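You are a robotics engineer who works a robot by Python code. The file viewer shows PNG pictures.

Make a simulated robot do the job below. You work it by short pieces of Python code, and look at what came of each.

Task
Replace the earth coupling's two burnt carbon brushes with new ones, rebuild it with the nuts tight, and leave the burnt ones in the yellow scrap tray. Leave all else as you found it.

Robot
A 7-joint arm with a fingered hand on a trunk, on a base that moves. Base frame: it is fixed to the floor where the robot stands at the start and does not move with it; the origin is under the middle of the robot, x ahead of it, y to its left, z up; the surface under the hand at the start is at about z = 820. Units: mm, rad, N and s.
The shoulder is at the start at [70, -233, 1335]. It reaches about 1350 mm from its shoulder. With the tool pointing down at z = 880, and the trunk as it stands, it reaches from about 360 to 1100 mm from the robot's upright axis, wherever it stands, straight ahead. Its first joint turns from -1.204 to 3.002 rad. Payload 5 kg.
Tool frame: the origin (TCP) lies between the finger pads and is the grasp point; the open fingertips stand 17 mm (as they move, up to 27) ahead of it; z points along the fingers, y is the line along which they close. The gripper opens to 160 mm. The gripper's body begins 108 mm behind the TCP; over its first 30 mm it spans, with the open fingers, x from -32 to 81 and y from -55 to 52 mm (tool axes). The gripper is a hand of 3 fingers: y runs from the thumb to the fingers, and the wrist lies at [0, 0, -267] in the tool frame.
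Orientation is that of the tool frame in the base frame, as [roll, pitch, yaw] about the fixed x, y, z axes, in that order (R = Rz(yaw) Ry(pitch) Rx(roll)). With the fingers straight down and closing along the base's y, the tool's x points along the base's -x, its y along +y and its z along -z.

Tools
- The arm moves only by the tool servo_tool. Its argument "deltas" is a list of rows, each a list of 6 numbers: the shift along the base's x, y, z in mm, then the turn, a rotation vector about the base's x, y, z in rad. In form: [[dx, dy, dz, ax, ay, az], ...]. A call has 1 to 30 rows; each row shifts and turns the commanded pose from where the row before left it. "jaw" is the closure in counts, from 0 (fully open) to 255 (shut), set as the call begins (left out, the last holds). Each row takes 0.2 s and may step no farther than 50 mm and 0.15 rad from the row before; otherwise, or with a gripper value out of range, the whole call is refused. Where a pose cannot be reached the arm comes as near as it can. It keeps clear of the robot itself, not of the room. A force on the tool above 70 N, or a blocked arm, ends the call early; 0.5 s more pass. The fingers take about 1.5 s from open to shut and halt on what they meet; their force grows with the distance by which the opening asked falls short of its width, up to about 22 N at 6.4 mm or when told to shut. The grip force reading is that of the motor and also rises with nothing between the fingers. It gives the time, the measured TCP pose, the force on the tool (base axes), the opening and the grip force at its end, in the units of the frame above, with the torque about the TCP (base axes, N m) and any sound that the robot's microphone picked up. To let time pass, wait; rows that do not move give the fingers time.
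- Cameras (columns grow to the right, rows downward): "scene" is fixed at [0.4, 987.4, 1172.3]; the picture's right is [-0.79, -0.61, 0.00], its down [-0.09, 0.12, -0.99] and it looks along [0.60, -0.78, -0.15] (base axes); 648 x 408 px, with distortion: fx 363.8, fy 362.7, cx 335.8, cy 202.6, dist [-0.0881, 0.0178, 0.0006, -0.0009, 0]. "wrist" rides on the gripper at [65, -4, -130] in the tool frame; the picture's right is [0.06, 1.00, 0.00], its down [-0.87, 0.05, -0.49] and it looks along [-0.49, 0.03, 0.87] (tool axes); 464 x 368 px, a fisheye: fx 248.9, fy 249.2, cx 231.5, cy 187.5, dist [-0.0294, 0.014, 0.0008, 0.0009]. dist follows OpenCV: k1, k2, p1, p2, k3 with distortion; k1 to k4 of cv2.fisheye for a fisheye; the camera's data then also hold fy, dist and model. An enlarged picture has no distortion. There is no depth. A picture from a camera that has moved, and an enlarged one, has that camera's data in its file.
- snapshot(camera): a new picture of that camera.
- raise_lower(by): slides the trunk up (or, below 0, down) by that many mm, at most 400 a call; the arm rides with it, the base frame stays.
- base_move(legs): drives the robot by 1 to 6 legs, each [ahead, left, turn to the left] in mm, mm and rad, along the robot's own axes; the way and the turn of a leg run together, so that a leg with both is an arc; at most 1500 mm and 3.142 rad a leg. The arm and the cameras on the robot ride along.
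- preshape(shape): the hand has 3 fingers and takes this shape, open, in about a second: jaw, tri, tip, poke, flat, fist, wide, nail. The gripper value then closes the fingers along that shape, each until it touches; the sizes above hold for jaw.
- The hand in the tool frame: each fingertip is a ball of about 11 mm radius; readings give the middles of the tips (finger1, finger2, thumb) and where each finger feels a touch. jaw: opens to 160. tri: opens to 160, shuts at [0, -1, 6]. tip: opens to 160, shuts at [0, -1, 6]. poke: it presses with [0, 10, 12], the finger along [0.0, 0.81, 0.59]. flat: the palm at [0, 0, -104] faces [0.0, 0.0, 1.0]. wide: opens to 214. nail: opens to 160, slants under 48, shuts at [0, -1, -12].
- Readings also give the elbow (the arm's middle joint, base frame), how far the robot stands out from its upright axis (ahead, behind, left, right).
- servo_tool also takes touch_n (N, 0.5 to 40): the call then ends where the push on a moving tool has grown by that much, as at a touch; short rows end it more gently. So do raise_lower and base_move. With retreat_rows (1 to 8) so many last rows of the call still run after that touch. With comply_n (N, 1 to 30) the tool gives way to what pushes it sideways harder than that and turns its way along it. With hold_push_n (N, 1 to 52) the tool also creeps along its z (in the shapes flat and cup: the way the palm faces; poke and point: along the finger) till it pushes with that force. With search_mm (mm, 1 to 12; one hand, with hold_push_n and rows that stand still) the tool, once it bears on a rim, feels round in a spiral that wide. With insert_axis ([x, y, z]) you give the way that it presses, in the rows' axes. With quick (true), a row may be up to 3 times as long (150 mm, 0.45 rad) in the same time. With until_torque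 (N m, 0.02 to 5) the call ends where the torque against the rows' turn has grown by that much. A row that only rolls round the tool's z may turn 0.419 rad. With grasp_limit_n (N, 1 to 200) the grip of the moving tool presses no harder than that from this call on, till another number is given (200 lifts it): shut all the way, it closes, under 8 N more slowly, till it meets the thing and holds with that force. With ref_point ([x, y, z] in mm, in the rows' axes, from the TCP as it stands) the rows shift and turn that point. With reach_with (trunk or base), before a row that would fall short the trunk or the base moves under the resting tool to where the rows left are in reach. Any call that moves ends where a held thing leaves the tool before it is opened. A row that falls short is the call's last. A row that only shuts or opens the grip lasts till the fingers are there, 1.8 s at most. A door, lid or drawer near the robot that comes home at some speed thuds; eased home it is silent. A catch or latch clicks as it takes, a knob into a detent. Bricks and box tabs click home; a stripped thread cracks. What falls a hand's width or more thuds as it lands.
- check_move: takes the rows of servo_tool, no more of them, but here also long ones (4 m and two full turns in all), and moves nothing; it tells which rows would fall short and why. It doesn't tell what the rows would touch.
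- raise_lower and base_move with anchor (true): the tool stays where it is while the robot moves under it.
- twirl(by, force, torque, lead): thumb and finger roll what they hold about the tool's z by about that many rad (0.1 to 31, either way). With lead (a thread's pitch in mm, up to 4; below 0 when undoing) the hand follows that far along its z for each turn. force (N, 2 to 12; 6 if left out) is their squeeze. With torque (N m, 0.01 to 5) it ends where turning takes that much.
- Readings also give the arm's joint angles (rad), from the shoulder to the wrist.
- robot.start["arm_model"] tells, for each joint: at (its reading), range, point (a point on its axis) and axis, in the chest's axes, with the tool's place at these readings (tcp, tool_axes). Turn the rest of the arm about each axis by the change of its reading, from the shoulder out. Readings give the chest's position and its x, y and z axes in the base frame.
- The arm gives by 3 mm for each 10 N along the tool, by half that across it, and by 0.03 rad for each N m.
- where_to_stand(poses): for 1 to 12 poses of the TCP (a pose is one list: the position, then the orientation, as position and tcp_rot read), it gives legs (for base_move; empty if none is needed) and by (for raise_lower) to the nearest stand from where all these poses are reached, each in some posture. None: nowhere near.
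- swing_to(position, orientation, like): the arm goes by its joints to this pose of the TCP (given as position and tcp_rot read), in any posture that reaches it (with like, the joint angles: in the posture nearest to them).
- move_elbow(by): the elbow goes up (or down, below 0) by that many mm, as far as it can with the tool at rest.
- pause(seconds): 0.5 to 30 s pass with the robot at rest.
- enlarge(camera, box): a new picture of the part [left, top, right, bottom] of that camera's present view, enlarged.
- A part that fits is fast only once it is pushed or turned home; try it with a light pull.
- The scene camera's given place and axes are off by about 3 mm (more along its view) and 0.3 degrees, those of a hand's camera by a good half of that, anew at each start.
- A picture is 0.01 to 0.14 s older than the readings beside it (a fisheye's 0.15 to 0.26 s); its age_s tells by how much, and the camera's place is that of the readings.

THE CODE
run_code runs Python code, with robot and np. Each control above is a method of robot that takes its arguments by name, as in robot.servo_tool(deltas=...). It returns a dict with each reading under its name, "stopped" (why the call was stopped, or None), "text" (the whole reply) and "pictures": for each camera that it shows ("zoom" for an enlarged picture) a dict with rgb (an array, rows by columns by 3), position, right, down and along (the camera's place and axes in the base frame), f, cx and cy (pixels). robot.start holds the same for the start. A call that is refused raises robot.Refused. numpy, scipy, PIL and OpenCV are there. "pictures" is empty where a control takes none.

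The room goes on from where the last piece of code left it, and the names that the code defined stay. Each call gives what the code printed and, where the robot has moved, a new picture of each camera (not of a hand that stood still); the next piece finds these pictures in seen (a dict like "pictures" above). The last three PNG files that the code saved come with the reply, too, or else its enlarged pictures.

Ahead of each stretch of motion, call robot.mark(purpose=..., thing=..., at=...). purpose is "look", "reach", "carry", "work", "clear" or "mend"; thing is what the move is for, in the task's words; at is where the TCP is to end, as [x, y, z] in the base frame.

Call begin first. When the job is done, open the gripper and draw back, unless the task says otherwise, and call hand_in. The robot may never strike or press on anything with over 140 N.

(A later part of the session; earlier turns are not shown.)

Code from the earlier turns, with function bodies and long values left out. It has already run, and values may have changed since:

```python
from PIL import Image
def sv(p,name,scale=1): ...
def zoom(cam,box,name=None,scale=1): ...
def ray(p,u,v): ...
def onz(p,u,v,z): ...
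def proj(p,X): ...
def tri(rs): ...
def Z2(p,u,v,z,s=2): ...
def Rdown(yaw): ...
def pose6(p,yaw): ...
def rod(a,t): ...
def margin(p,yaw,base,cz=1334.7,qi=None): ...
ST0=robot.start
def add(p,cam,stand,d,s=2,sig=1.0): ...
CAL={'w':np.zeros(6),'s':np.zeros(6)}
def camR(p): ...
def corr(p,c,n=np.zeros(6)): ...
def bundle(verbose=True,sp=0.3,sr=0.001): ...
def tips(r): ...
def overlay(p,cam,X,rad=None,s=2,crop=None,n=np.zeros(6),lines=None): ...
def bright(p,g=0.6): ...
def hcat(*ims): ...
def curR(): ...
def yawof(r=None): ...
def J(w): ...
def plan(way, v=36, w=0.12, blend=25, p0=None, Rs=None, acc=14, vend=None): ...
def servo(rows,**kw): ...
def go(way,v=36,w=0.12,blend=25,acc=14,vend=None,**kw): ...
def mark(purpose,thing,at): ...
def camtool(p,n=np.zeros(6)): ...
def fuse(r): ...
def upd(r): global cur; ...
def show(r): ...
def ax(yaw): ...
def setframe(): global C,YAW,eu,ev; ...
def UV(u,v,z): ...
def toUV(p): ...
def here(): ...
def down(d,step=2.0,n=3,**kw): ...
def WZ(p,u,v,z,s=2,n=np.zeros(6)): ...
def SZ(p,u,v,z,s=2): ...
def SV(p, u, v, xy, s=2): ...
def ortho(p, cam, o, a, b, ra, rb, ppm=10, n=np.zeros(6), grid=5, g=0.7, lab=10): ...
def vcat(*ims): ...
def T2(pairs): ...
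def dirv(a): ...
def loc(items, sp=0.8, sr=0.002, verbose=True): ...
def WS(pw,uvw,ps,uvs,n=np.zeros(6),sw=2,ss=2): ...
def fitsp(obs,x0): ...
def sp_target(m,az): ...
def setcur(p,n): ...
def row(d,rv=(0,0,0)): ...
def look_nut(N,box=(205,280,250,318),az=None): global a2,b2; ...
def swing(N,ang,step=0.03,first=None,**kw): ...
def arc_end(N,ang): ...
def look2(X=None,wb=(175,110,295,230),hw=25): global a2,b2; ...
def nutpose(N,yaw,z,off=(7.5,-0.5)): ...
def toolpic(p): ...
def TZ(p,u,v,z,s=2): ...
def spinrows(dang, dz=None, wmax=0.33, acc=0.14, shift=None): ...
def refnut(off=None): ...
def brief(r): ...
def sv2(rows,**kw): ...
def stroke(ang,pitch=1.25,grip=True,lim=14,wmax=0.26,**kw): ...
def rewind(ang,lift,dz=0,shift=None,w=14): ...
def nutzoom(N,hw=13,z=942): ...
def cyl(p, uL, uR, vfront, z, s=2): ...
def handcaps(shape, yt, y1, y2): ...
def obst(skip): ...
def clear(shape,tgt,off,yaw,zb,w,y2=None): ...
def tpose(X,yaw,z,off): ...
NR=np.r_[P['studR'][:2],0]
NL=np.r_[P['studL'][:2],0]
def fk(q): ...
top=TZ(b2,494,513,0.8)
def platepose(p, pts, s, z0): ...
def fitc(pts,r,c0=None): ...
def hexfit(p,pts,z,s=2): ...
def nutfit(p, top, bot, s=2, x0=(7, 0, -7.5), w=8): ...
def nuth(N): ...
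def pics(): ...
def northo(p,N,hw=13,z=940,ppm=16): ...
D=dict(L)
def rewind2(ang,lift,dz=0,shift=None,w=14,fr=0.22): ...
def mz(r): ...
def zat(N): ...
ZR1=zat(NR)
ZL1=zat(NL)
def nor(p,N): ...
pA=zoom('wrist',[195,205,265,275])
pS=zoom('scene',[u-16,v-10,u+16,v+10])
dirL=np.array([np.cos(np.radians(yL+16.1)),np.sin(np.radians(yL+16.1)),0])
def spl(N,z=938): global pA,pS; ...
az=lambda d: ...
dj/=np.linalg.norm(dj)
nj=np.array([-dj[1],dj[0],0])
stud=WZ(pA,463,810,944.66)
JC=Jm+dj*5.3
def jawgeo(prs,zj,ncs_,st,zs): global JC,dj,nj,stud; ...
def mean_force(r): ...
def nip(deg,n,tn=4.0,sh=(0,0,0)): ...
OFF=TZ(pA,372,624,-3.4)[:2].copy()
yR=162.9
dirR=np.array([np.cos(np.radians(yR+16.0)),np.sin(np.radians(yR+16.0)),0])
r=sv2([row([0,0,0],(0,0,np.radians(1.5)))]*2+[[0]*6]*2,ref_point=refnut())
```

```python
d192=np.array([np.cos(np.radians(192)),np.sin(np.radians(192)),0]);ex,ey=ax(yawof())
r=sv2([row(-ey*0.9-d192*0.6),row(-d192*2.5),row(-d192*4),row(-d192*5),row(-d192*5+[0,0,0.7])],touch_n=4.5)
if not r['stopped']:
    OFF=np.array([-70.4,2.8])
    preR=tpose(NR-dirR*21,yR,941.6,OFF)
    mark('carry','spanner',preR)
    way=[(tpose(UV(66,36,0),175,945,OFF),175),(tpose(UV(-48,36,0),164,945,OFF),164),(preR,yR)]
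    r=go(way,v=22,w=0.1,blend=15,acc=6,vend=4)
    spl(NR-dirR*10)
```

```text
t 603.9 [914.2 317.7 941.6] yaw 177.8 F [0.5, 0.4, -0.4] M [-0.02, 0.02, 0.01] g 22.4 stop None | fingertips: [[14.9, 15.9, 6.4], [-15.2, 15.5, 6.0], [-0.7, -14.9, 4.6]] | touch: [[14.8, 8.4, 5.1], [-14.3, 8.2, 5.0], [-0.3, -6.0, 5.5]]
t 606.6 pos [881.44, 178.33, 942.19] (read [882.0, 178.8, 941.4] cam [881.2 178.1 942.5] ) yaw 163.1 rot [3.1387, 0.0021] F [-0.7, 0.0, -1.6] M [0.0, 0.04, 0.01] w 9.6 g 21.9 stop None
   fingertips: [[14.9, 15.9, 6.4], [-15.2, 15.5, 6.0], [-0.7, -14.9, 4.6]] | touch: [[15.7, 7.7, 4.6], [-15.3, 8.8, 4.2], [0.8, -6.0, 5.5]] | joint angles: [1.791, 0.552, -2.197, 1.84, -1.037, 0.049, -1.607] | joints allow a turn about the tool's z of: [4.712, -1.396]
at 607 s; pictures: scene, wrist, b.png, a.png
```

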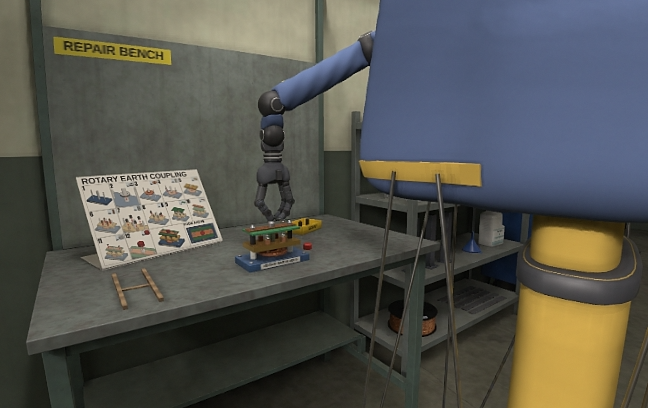

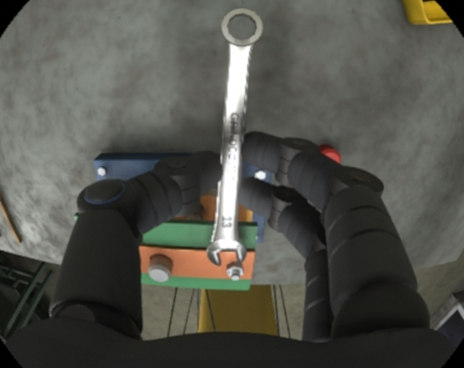

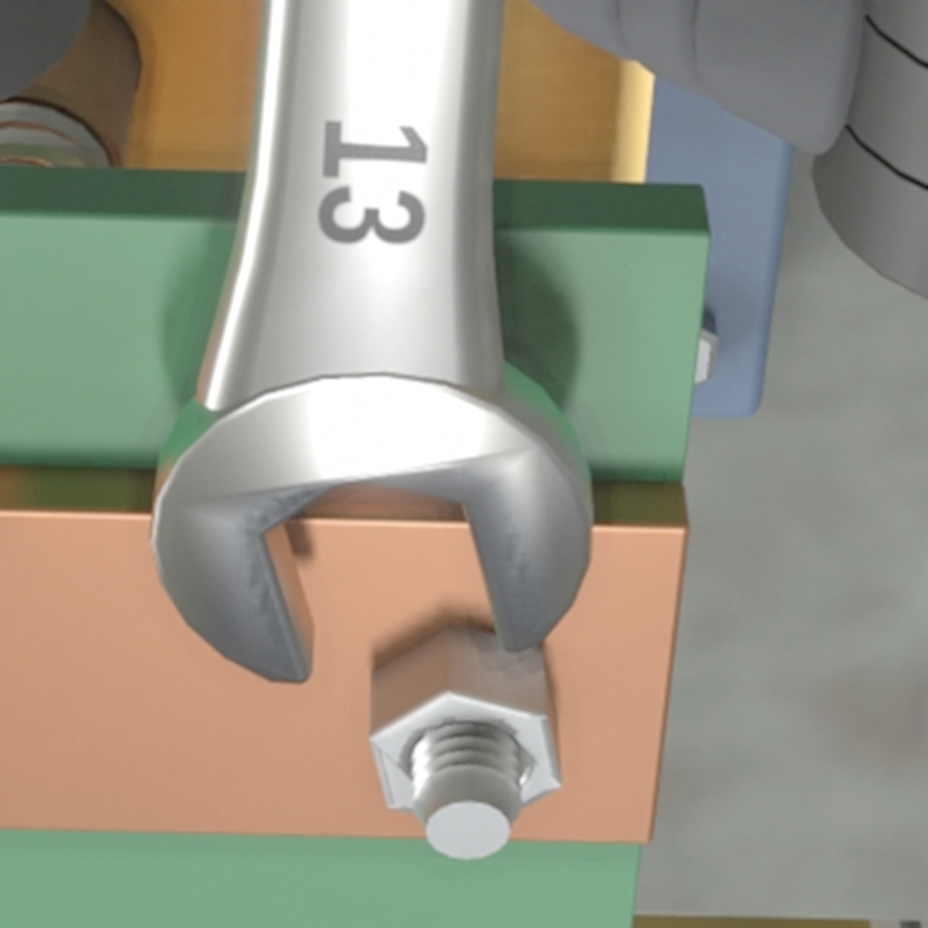

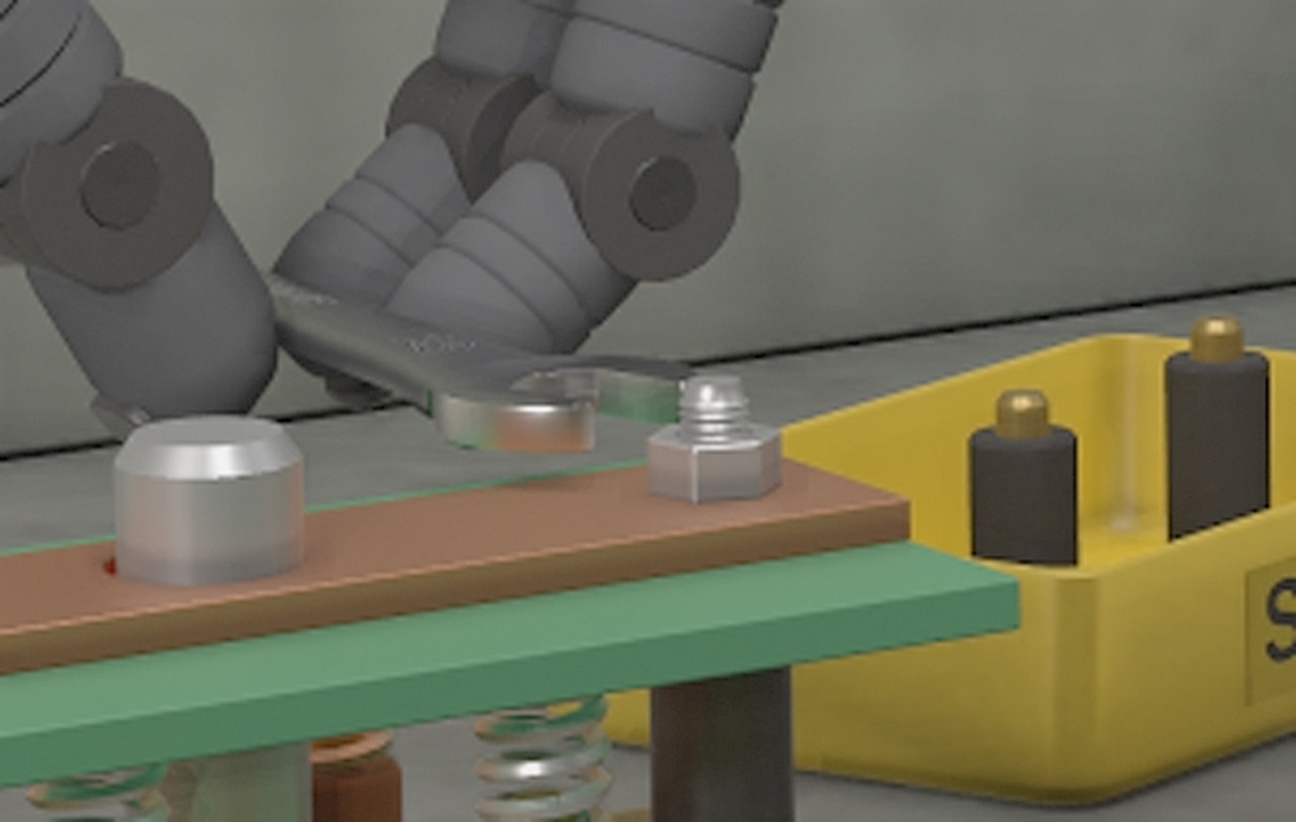

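```python
pts={'Ltip':((304,680),(594,408)),'Lroot':((263,536),(512,388)),'Rroot':((465,501),(596,372)),'stud':((468,829),(713,381)),'n1':((371,738),(647,440)),'n2':((387,806),(697,447)),'n4':((561,786),(780,433))}
for k,(a,b) in pts.items():
    X=WS(pA,a,pS,b);print(k,X)
```

```text
Ltip (array([804.1 , 204.  , 941.05]), [0.38, 0.38])
Lroot (array([818.28, 203.02, 941.32]), [0.25, 0.25])
Rroot (array([818.42, 189.25, 941.15]), [0.68, 0.68])
stud (array([792.17, 195.85, 944.93]), [1.53, 1.53])
n1 (array([796.05, 202.21, 938.76]), [1.65, 1.65])
n2 (array([788.45, 202.54, 938.84]), [1.25, 1.25])
n4 (array([787.8 , 189.79, 938.68]), [1.64, 1.64])
at 607 s; pictures: none, as the robot has not moved
```

```python
jawgeo([(263,536),(304,680),(465,501),(511,650)],941.4,[(448,691),(371,738),(387,806),(561,786),(546,714)],(468,829),944.9)
print(dj,nj,JC,stud)
```

```text
jaw az 178.3 gaps 14.07 14.85 lat 1.64 along 22.31
corners [(np.float64(57.0), np.float64(7.65), np.float64(1.81)), (np.float64(55.5), np.float64(7.49), np.float64(-4.66)), (np.float64(54.4), np.float64(7.44), np.float64(-5.04)), (np.float64(57.1), np.float64(7.43), np.float64(8.0)), (np.float64(58.4), np.float64(7.68), np.float64(8.29))]
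[-1.    0.03  0.  ] [-0.03 -1.    0.  ] [812.77 195.97 941.4 ] [790.42 195.   944.9 ]
at 607 s; pictures: none, as the robot has not moved
```

```python
dn=np.array([np.cos(np.radians(176.8)),np.sin(np.radians(176.8)),0])
d=stud-dn*15-JC;d[2]=-1.5;print(d)
mark('work','right nut',here()+(stud-JC)*[1,1,0]+[0,0,-1.5])
rows=[row(d*a,(0,0,np.radians(-1.5)*a)) for a in (0.3,0.4,0.3)]+[row(dn*2.45)]*6
r=sv2(rows,ref_point=refnut(),touch_n=2.5)
spl(NR-dirR*3)
```

```text
[-7.37 -1.81 -1.5 ]
t 609.3 [860.2 176.  939.8] yaw 161.5 F [0.2, 0.0, 0.4] M [0.01, 0.0, -0.05] g 22.2 stop stopped in row 9: the force on the tool changed by as much as was asked; the commanded pose now lies on the row's line, as far along as the tool got | fingertips: [[14.9, 15.9, 6.4], [-15.2, 15.5, 6.0], [-0.7, -14.9, 4.6]] | touch: [[15.1, 8.7, 5.3], [-15.0, 7.0, 4.5], [0.2, -5.5, 5.4]]
at 609 s; pictures: scene, wrist, b.png, a.png
```

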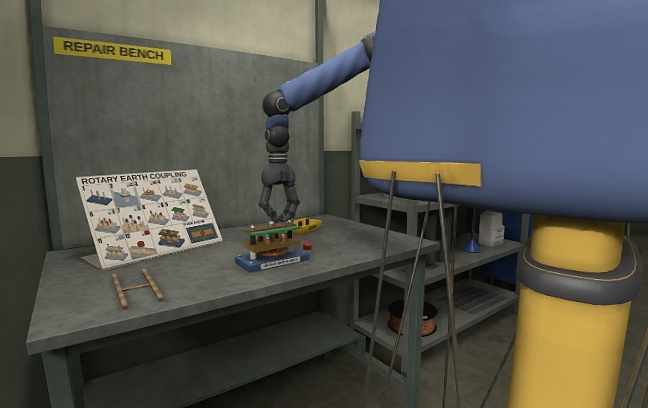

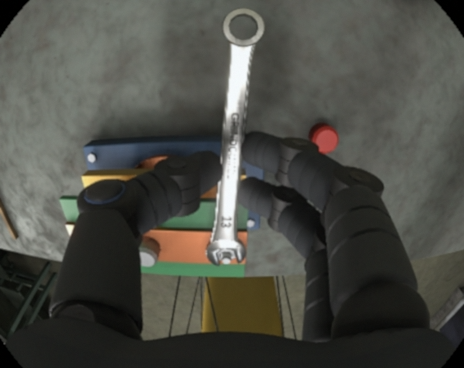

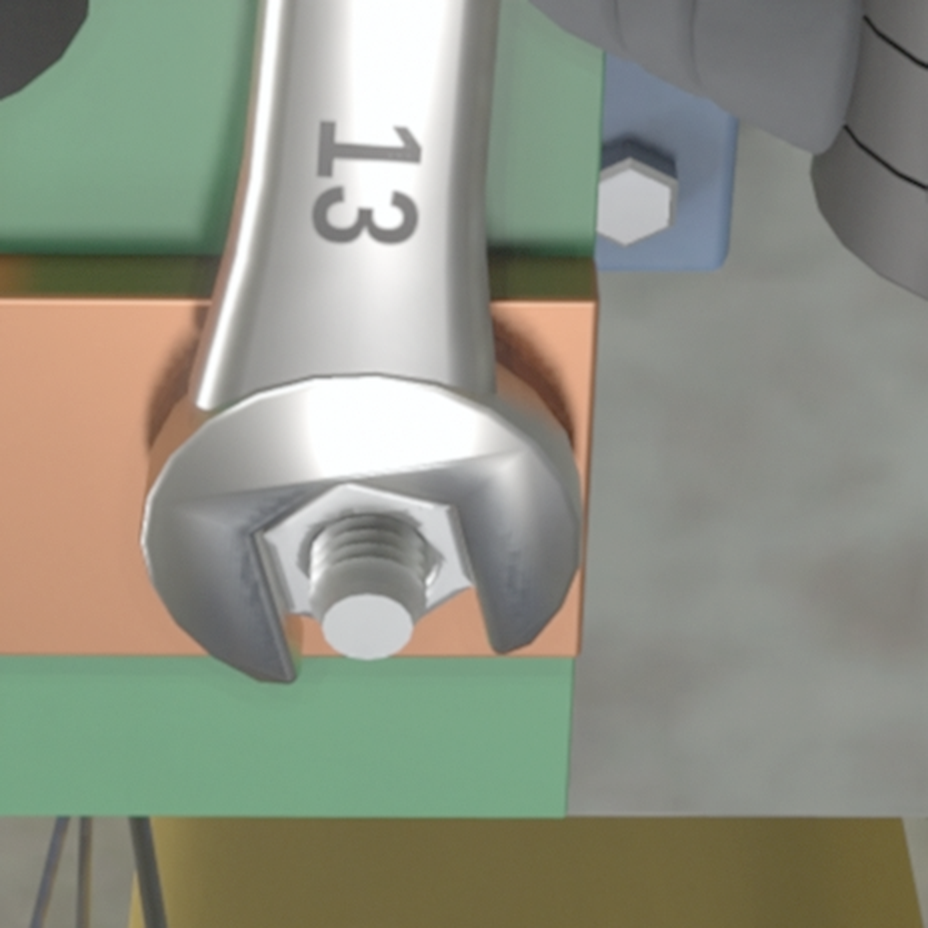

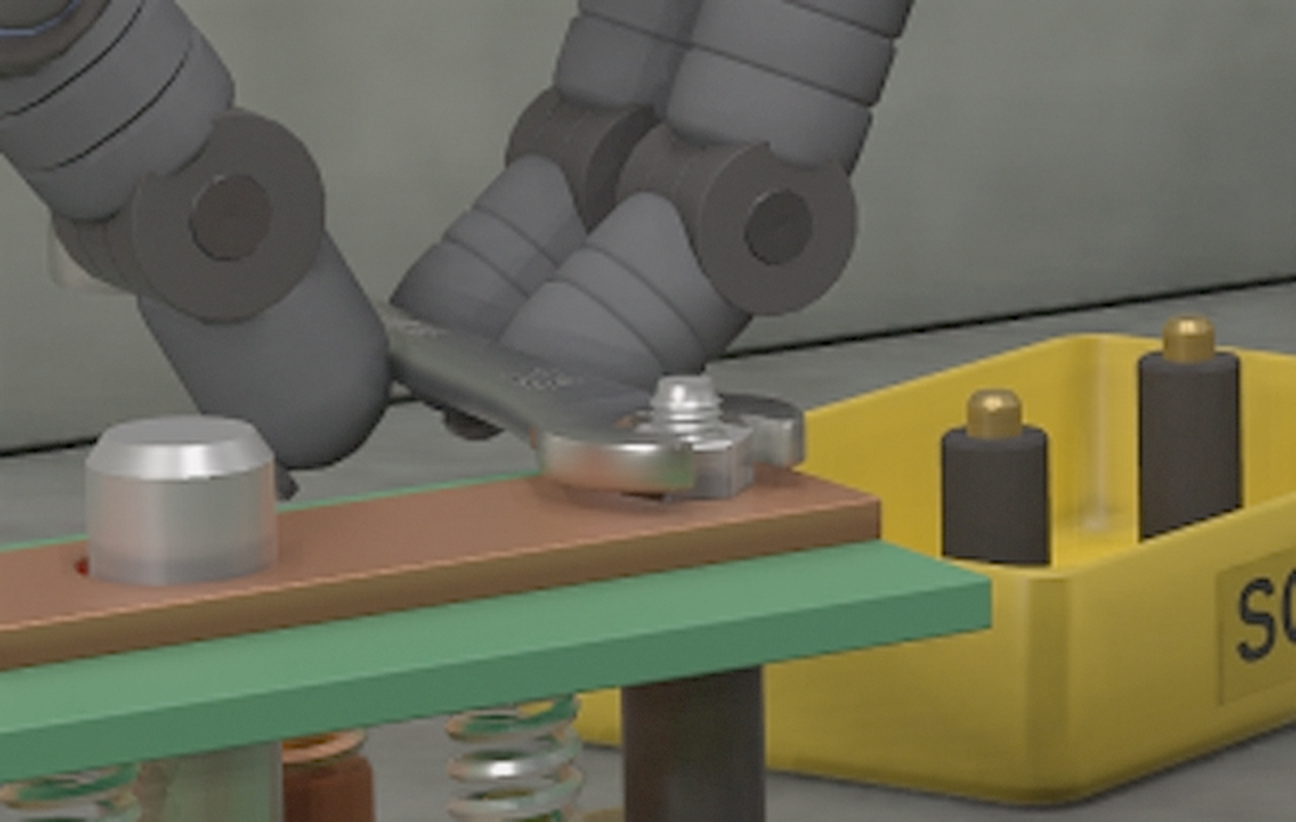

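```python
OFF=TZ(pA,367,627,-4.2)[:2].copy();print(OFF)
mark('work','right nut',tpose(NR,123,940,OFF))
r=nip(38,18,tn=7.5,sh=(-0.8,0,-0.3))
spl(NR-dirR*3)
```

```text
[-69.99   2.  ]
t 613.7 [834.2 140.1 939.7] yaw 123.5 F [3.1, 1.4, -0.5] M [0.01, -0.01, -0.03] g 21.8 stop None | fingertips: [[14.9, 15.9, 6.4], [-15.2, 15.5, 6.0], [-0.7, -14.9, 4.6]] | touch: [[14.8, 6.9, 4.9], [-14.6, 6.3, 5.4], [-0.1, -6.0, 5.4]]
Ftool [ 0.56 -3.53  0.52] M [0.01, -0.01, -0.03] Mnut 0.216 []
at 614 s; pictures: scene, wrist, b.png, a.png
```

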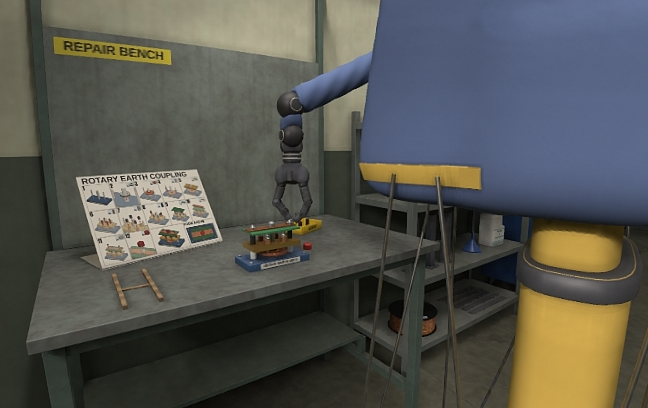

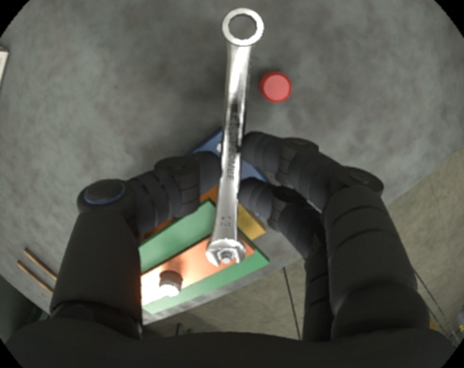

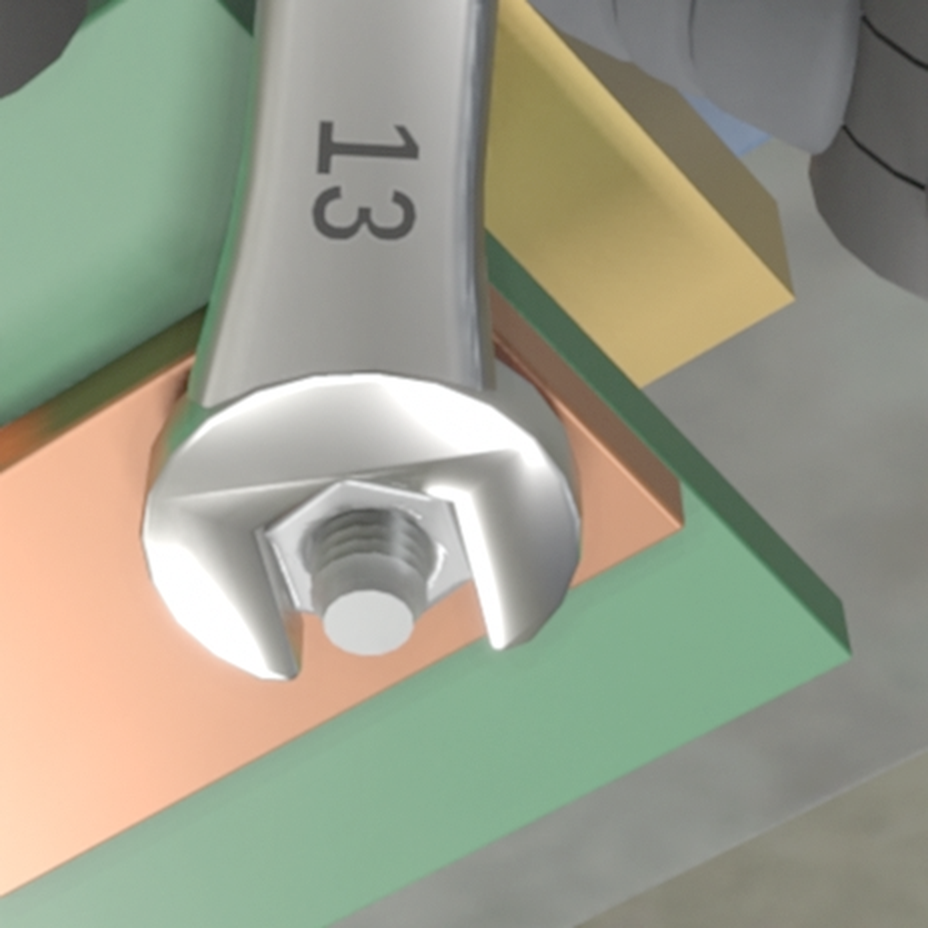

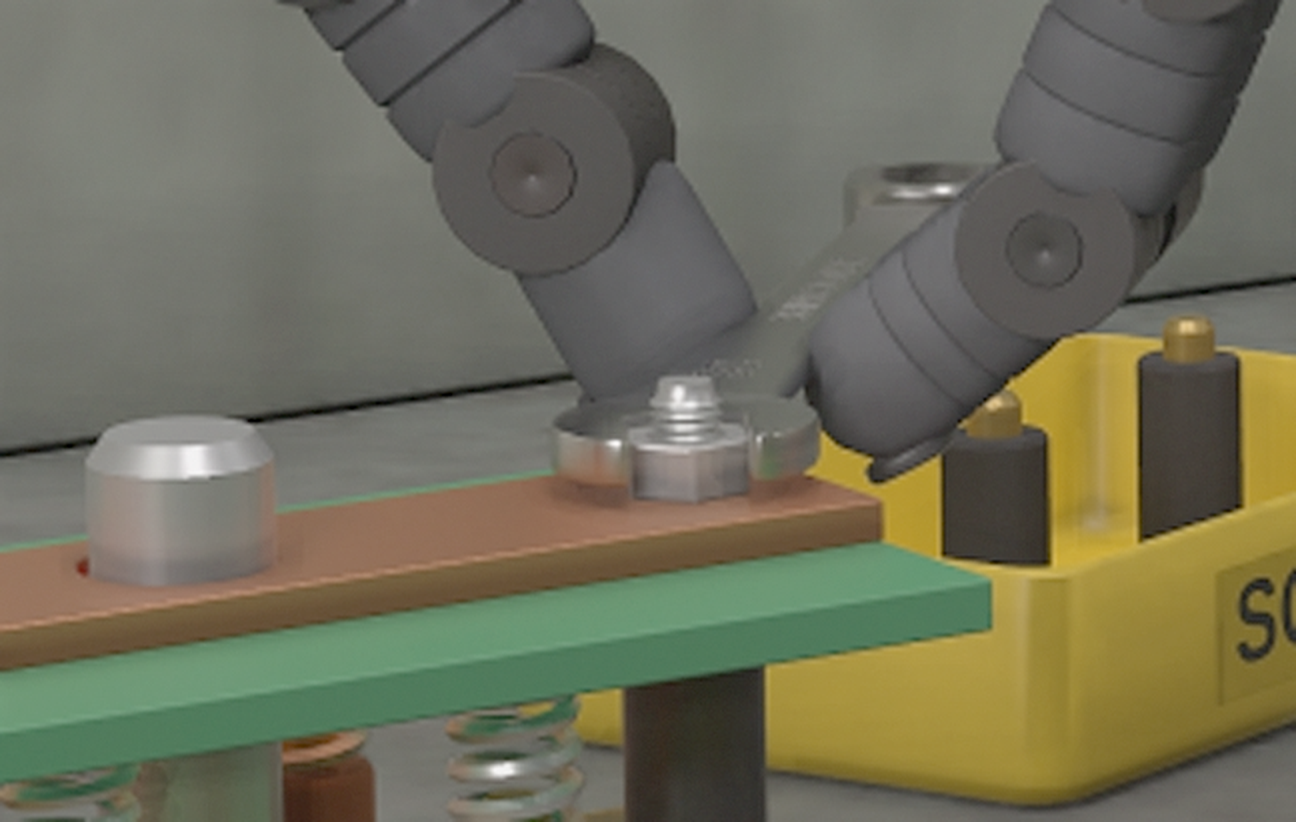

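```python
mark('work','right nut',tpose(NR,103,940,OFF))
r=nip(20,11,tn=4.5,sh=(-0.3,0,-0.2))
spl(NR-dirR*3)
```

```text
t 616.7 [811.5 129.1 940.5] yaw 103.3 F [3.4, 2.6, 1.1] M [0.0, -0.02, -0.04] g 22.0 stop None | fingertips: [[14.9, 15.9, 6.4], [-15.2, 15.5, 6.0], [-0.7, -14.9, 4.6]] | touch: [[15.1, 7.5, 4.8], [-15.8, 6.8, 4.5], [-0.2, -6.3, 5.0]]
Ftool [-2.37 -4.01  0.47] M [0.0, -0.02, -0.04] Mnut 0.246 []
at 617 s; pictures: scene, wrist, b.png, a.png
```

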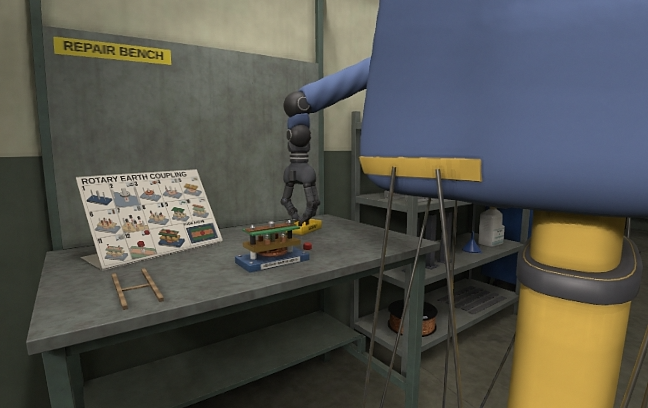

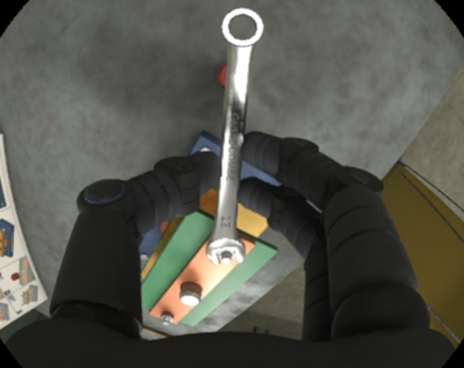

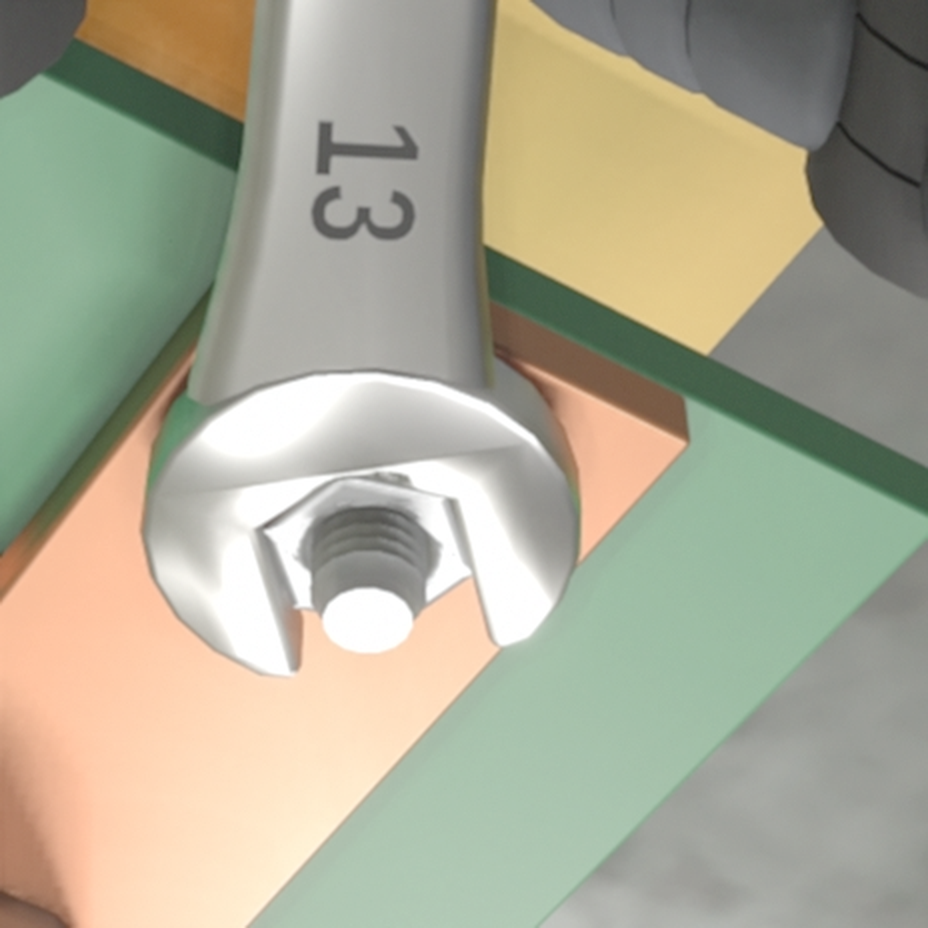

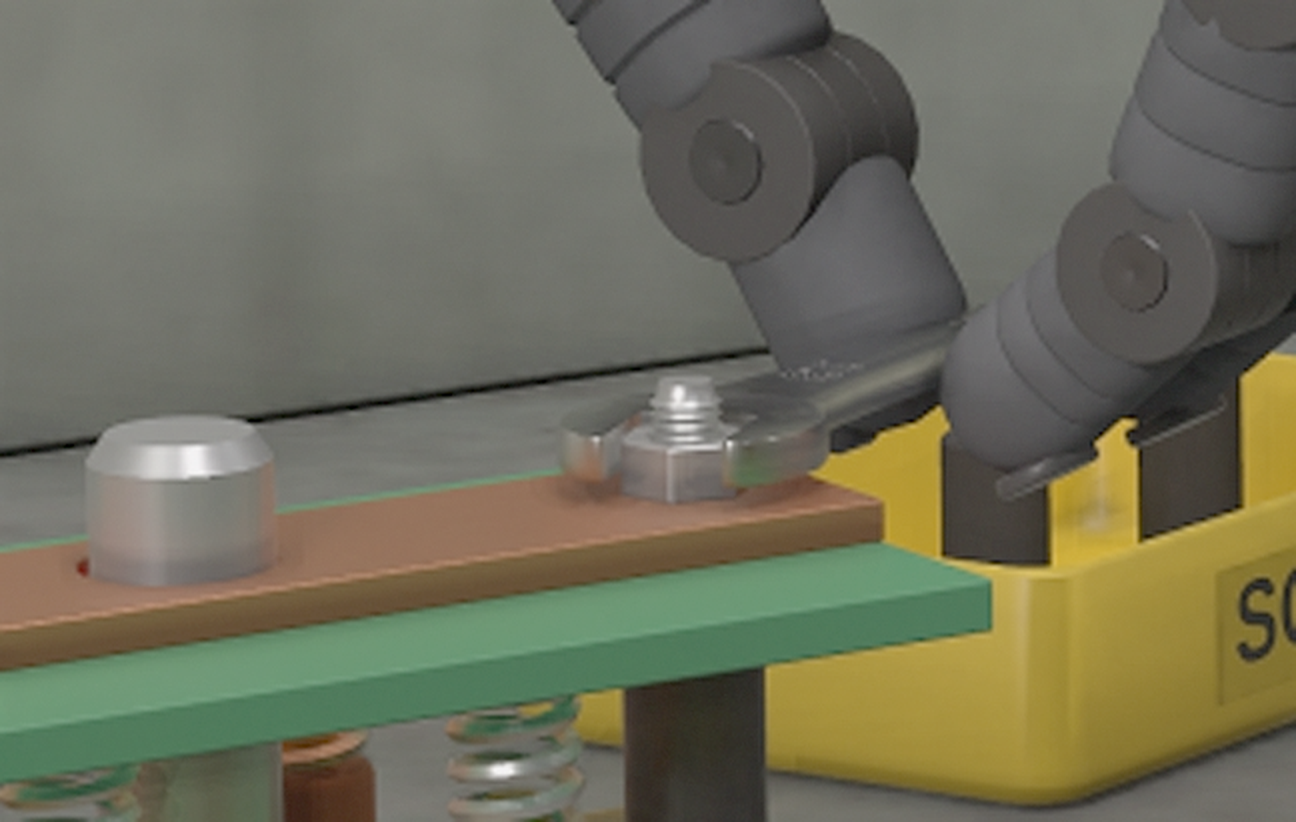

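```python
for k,p in D.items():
    try:
        q=corr(p,CAL['s']);uv=[proj(q,N+[0,0,938])[0] for N in (NL,NR)]
        print(k,p['rgb'].shape,round(p['f']),np.round(uv),np.round(p['position']))
    except Exception as e: print(k,'err',e)
```

```text
S0 (411, 648, 3) 2375 [[184.  98.]
 [427.  65.]] [   0.  987. 1172.]
S1 (411, 648, 3) 2472 [[-172.  150.]
 [  81.  115.]] [   0.  987. 1172.]
OBS[115][0] (411, 648, 3) 4166 [[111. 129.]
 [537.  70.]] [   0.  987. 1172.]
SH2 (411, 648, 3) 2386 [[176. 376.]
 [420. 343.]] [   0.  987. 1172.]
S5 (411, 648, 3) 4490 [[-106.  273.]
 [ 353.  209.]] [   0.  987. 1172.]
a2 (411, 648, 3) 5107 [[-193.  311.]
 [ 329.  239.]] [   0.  987. 1172.]
SOPEN (411, 648, 3) 2590 [[193. 222.]
 [458. 185.]] [   0.  987. 1172.]
s (411, 648, 3) 3240 [[150. 173.]
 [481. 127.]] [   0.  987. 1172.]
FRHa (411, 648, 3) 2898 [[ 80. 168.]
 [376. 127.]] [   0.  987. 1172.]
HOLEa (411, 648, 3) 3896 [[ -5. 156.]
 [393. 101.]] [   0.  987. 1172.]
PINFRa (411, 648, 3) 4681 [[-72. 107.]
 [407.  41.]] [   0.  987. 1172.]
SPa3 (411, 648, 3) 2582 [[272. 143.]
 [536. 106.]] [   0.  987. 1172.]
at 617 s; pictures: none, as the robot has not moved
```

```python
ZL2=zat(NL);ZR2=zat(NR)
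def nor2(p,N,grid=2):
    q=corr(p,CAL['s']);d=N+[0,0,936]-q['position'];d[2]=0;d/=np.linalg.norm(d);rt=np.array([d[1],-d[0],0])
    return ortho(p,'s',N,rt,[0,0,1],(-10,10),(927,947),21,grid=grid,lab=grid)
top=hcat([nor2(D['OBS[115][0]'],NL),nor2(ZL1,NL),nor2(ZL2,NL)])
bot=hcat([nor2(D['OBS[115][0]'],NR),nor2(ZR1,NR),nor2(ZR2,NR)])
im=vcat([top,bot]);print(type(im))
from PIL import Image
(Image.fromarray(im) if isinstance(im,np.ndarray) else im).save('cmp.png')
```

```text
Traceback (most recent call last):
  File "code196", line 5, in <module>
    top=hcat([nor2(D['OBS[115][0]'],NL),nor2(ZL1,NL),nor2(ZL2,NL)])
  File "code12", line 22, in hcat
    o=Image.new('RGB',(sum(i.width for i in ims),max(i.height for i in ims)));x=0
                       ~~~^^^^^^^^^^^^^^^^^^^^^^
  File "code12", line 22, in <genexpr>
    o=Image.new('RGB',(sum(i.width for i in ims),max(i.height for i in ims)));x=0
                           ^^^^^^^
AttributeError: 'list' object has no attribute 'width'
at 617 s; pictures: 980_zoom.png, 981_zoom.png
```

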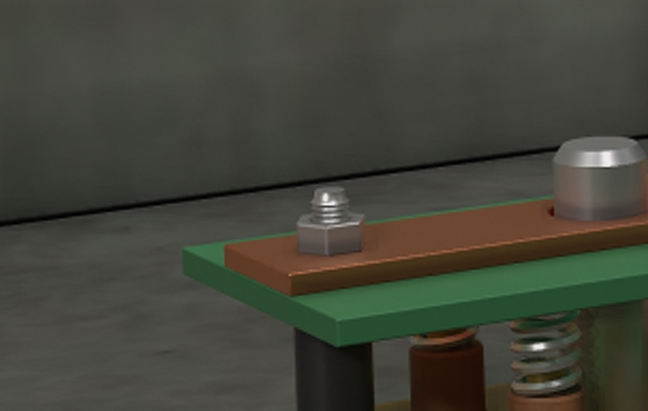

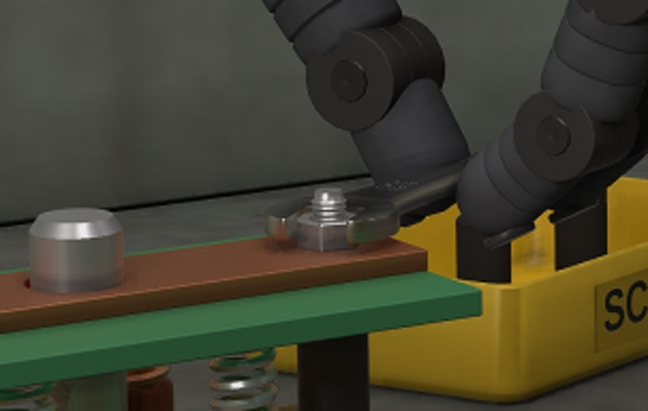

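```python
top=hcat(nor2(D['OBS[115][0]'],NL),nor2(ZL1,NL),nor2(ZL2,NL))
bot=hcat(nor2(D['OBS[115][0]'],NR),nor2(ZR1,NR),nor2(ZR2,NR))
im=vcat(top,bot);im.save('cmp.png')
```

```text
at 617 s; pictures: cmp.png
```

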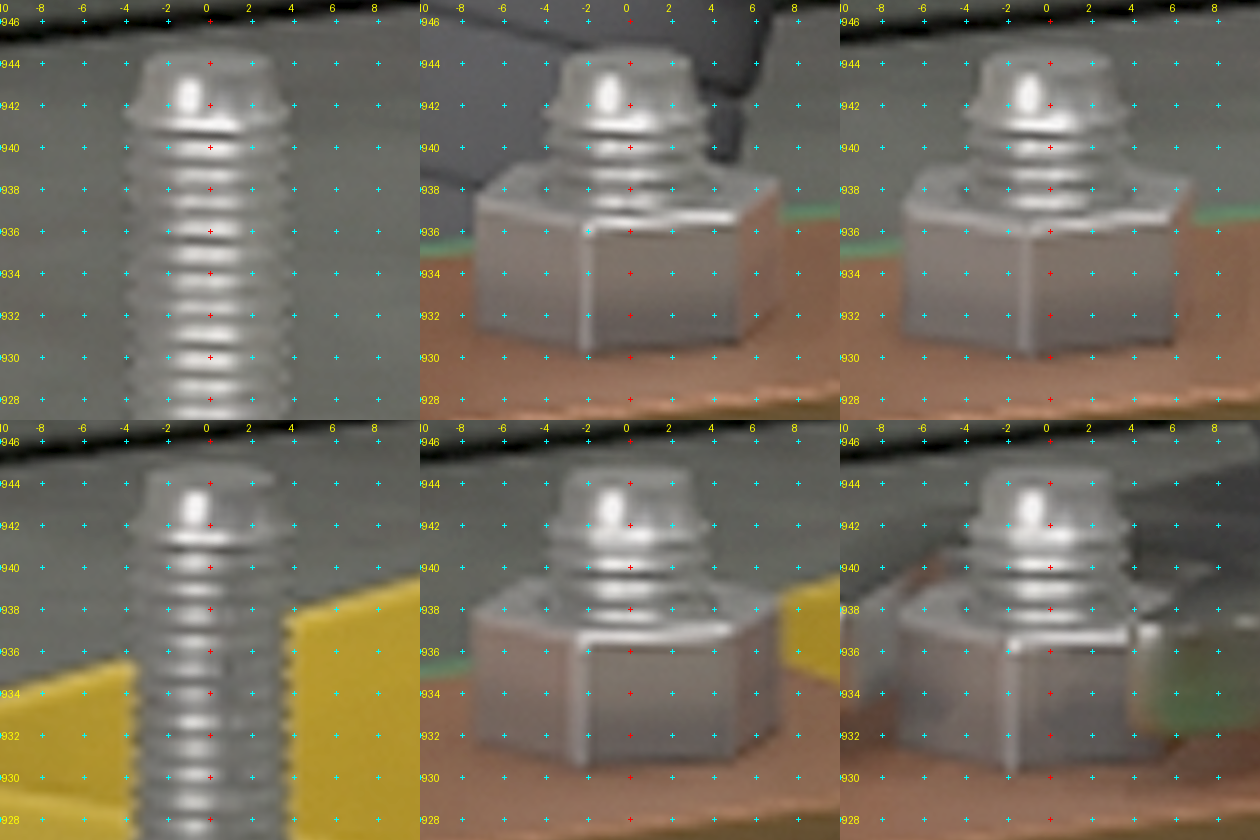

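```python
top=hcat(nor2(D['S0'],NL),nor2(D['SH2'],NL),nor2(ZL2,NL))
bot=hcat(nor2(D['S0'],NR),nor2(D['S5'],NR),nor2(ZR2,NR))
im=vcat(top,bot);im.save('cmp.png')
```

```text
at 617 s; pictures: cmp.png
```

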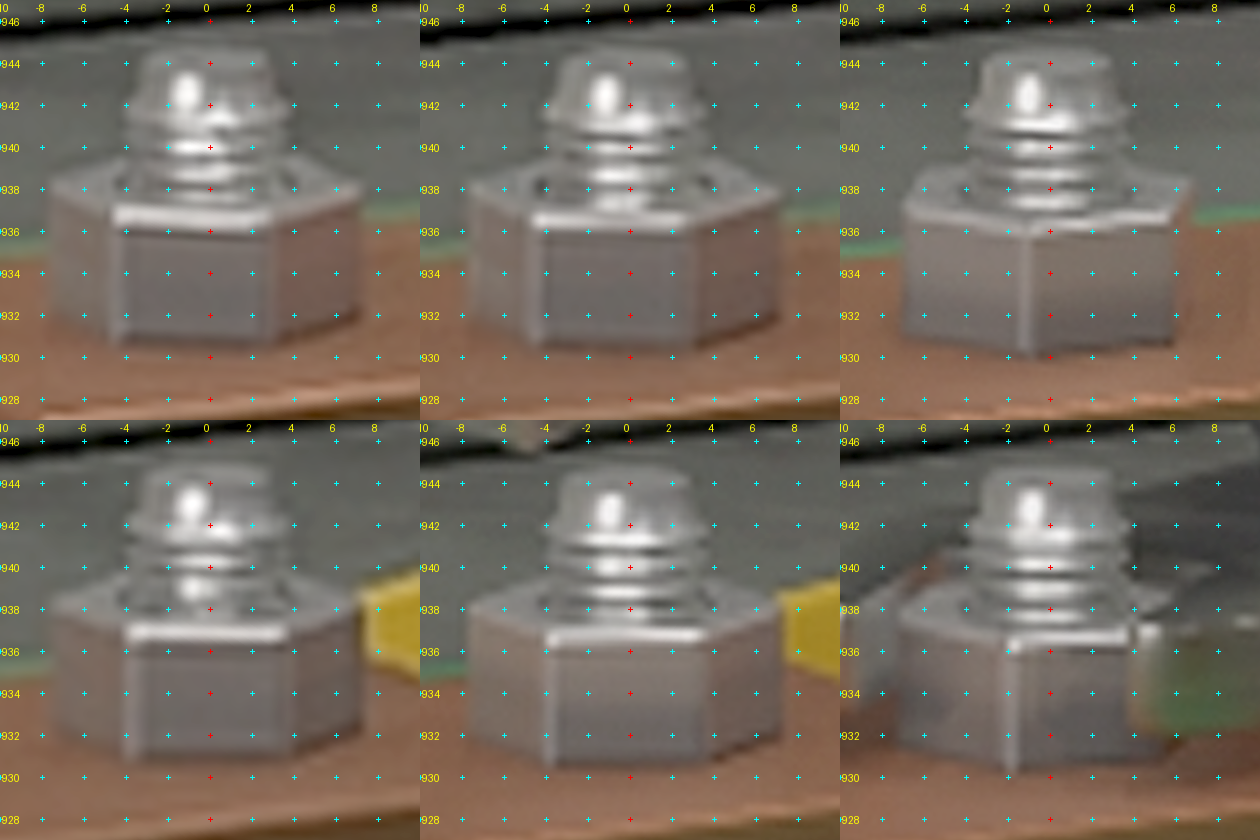

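```python
d121=np.array([np.cos(np.radians(121)),np.sin(np.radians(121)),0]);ex,ey=ax(yawof())
mark('clear','right nut',here()-d121*18)
rows=[row(-ey*0.4-ex*0.3,(0,0,np.radians(1.5)))]*2+[row(-d121*1.0),row(-d121*2.5),row(-d121*4),row(-d121*5),row(-d121*5+[0,0,1])]
r=sv2(rows,ref_point=refnut(),touch_n=8)
pB=zoom('wrist',[208,0,278,62]);sv(bright(pB),'c.png',2)
spl(NR-d121*8)
```

```text
t 618.5 [823.6 115.5 941.1] yaw 106.6 F [0.1, -1.2, -0.3] M [0.01, 0.0, 0.01] g 22.1 stop None | fingertips: [[14.9, 15.9, 6.4], [-15.2, 15.5, 6.0], [-0.7, -14.9, 4.6]] | touch: [[14.7, 7.6, 4.7], [-15.8, 7.3, 4.9], [-0.1, -6.1, 5.0]]
at 619 s; pictures: scene, wrist, c.png, b.png, a.png
```

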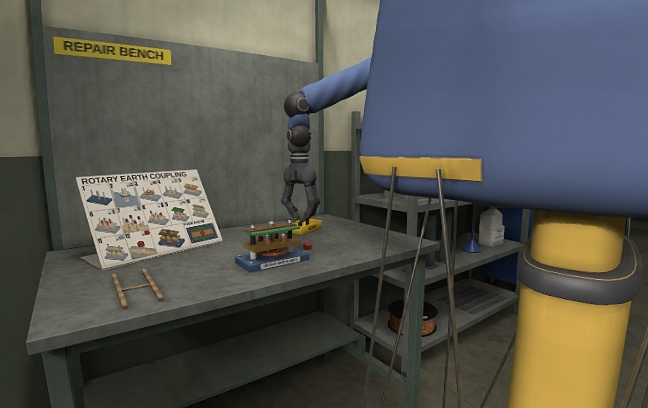

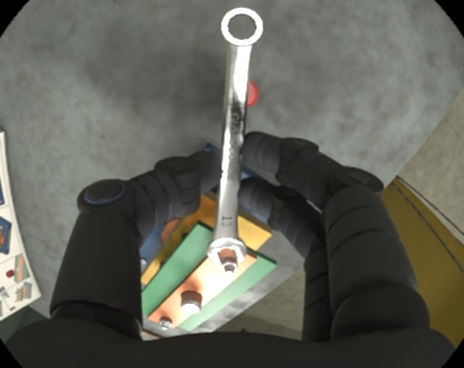

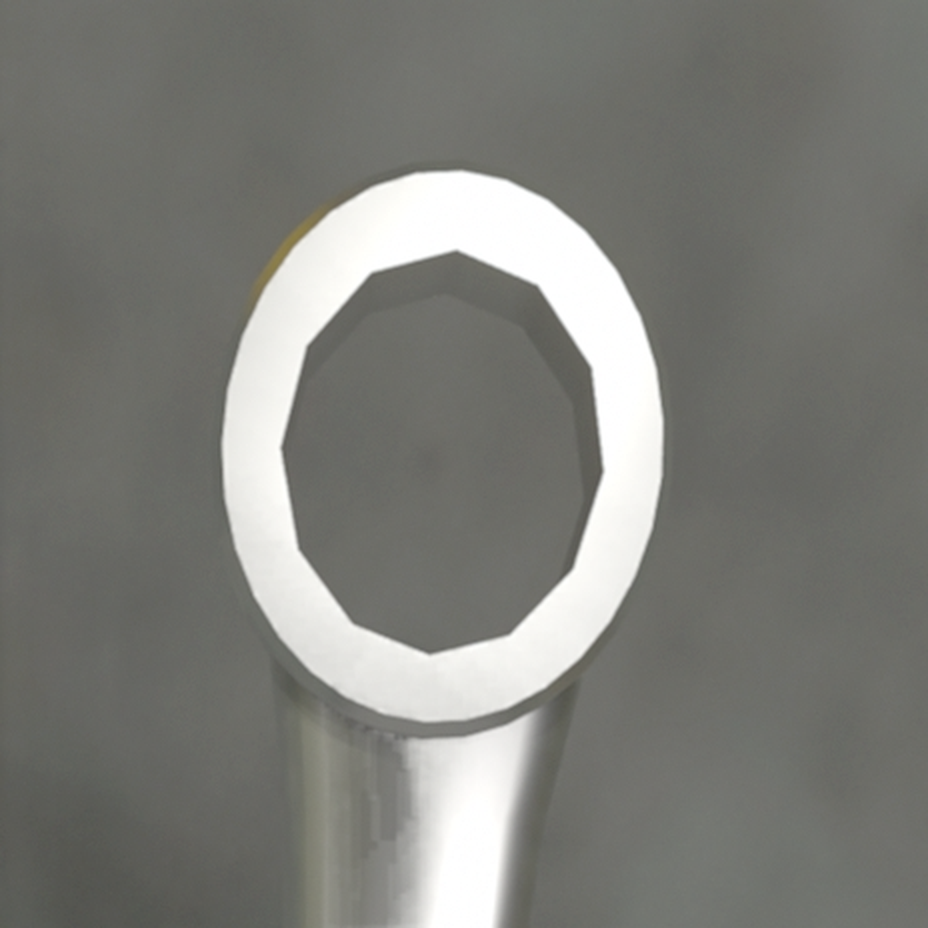

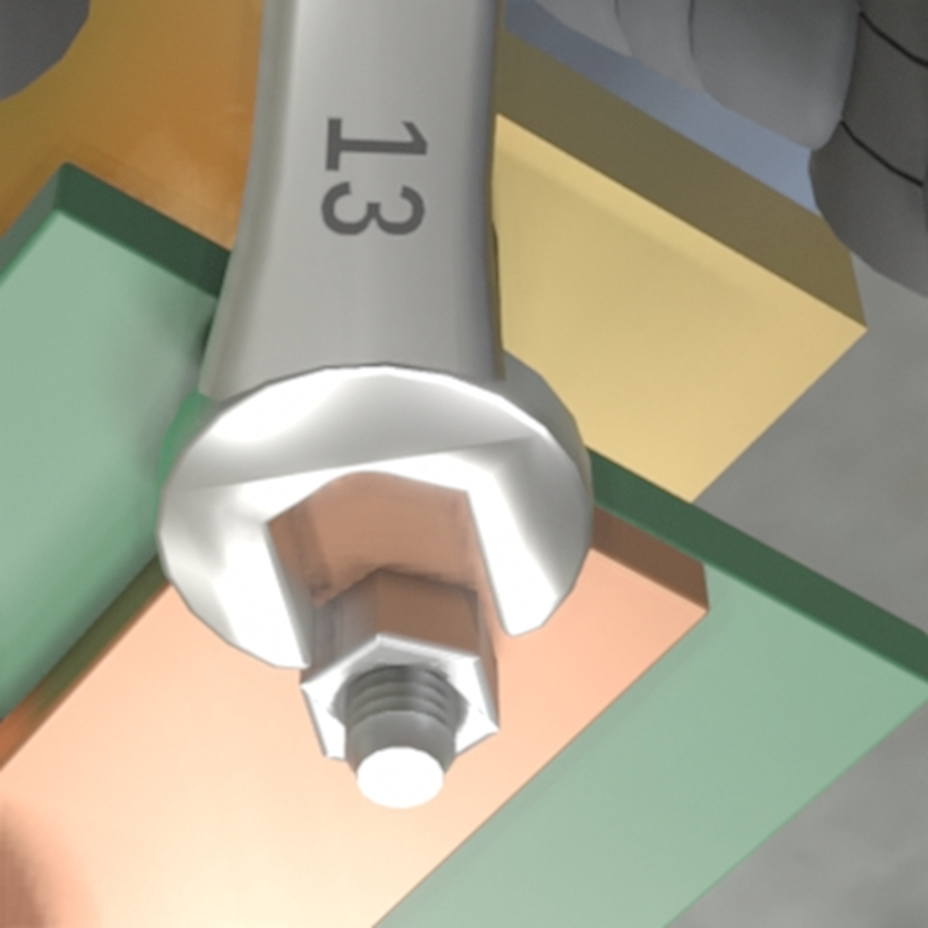

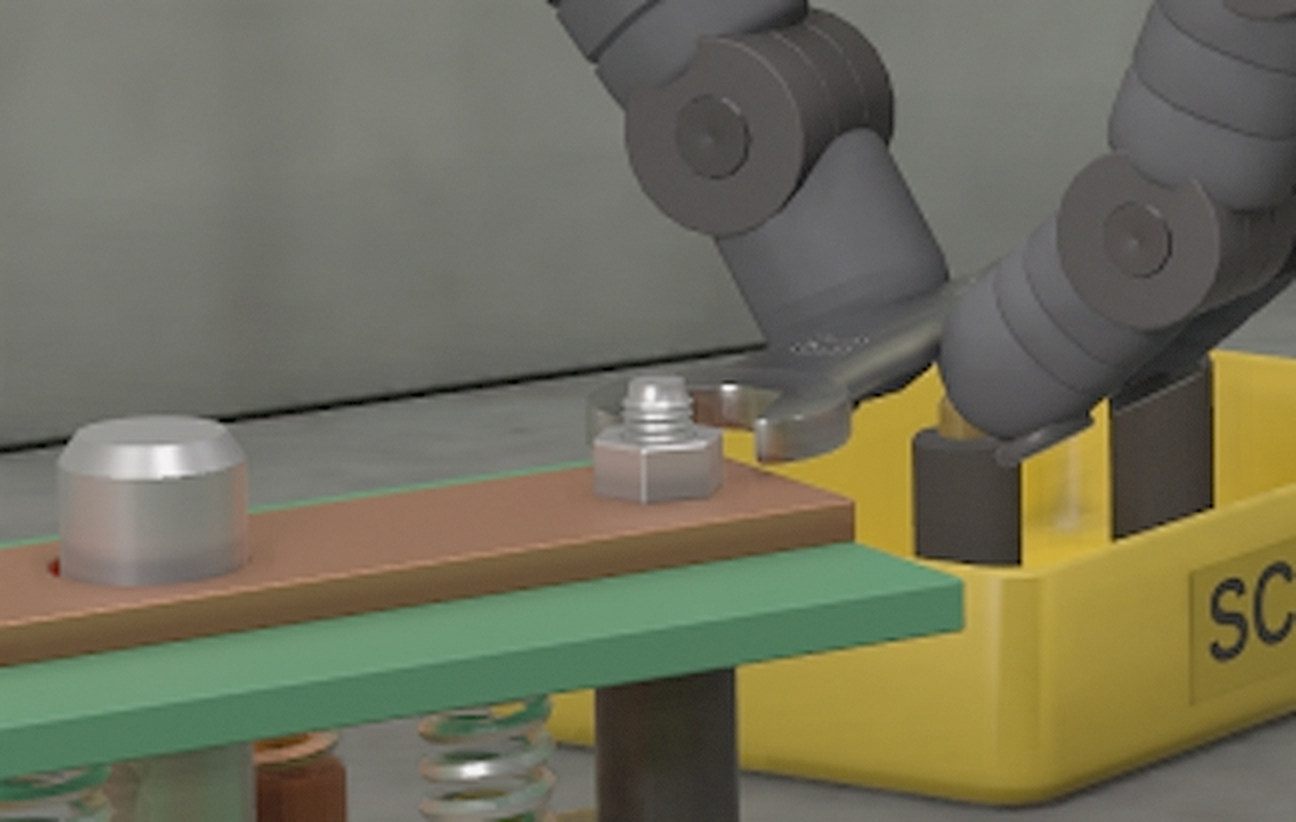

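```python
ringT=TZ(pB,443,455,1.5);print(ringT)
yS=162.3
spot=tpose(np.array([1051.6,-286.9,0]),yS,839.6,ringT[:2]);print(spot)
h=here()
way=[(h-d121*30+[0,0,16],108),(np.r_[spot[:2]+[-8,35],945],158),(np.r_[spot[:2],925],yS),(np.r_[spot[:2],880],yS)]
rows=plan(way,v=40,w=0.11,blend=35,acc=9,vend=8);print(len(rows));print(robot.check_move(deltas=rows+[[0,0,-42,0,0,0]])['text'])
u,v=proj(corr(ST0['pictures']['scene'],CAL['s']),spot)[0]
sv(bright(zoom('scene',[u-50,v-25,u+50,v+38])),'a.png',2)
```

```text
[83.85  1.99  1.5 ]
[ 972.32 -259.51  839.6 ]
16
every row is in reach
fingertips at the last pose, as now bent (base frame): [[983.0, -278.0, 832.0], [954.0, -269.0, 832.0], [978.0, -245.0, 833.0]]
at 619 s; pictures: scene, wrist, a.png
```

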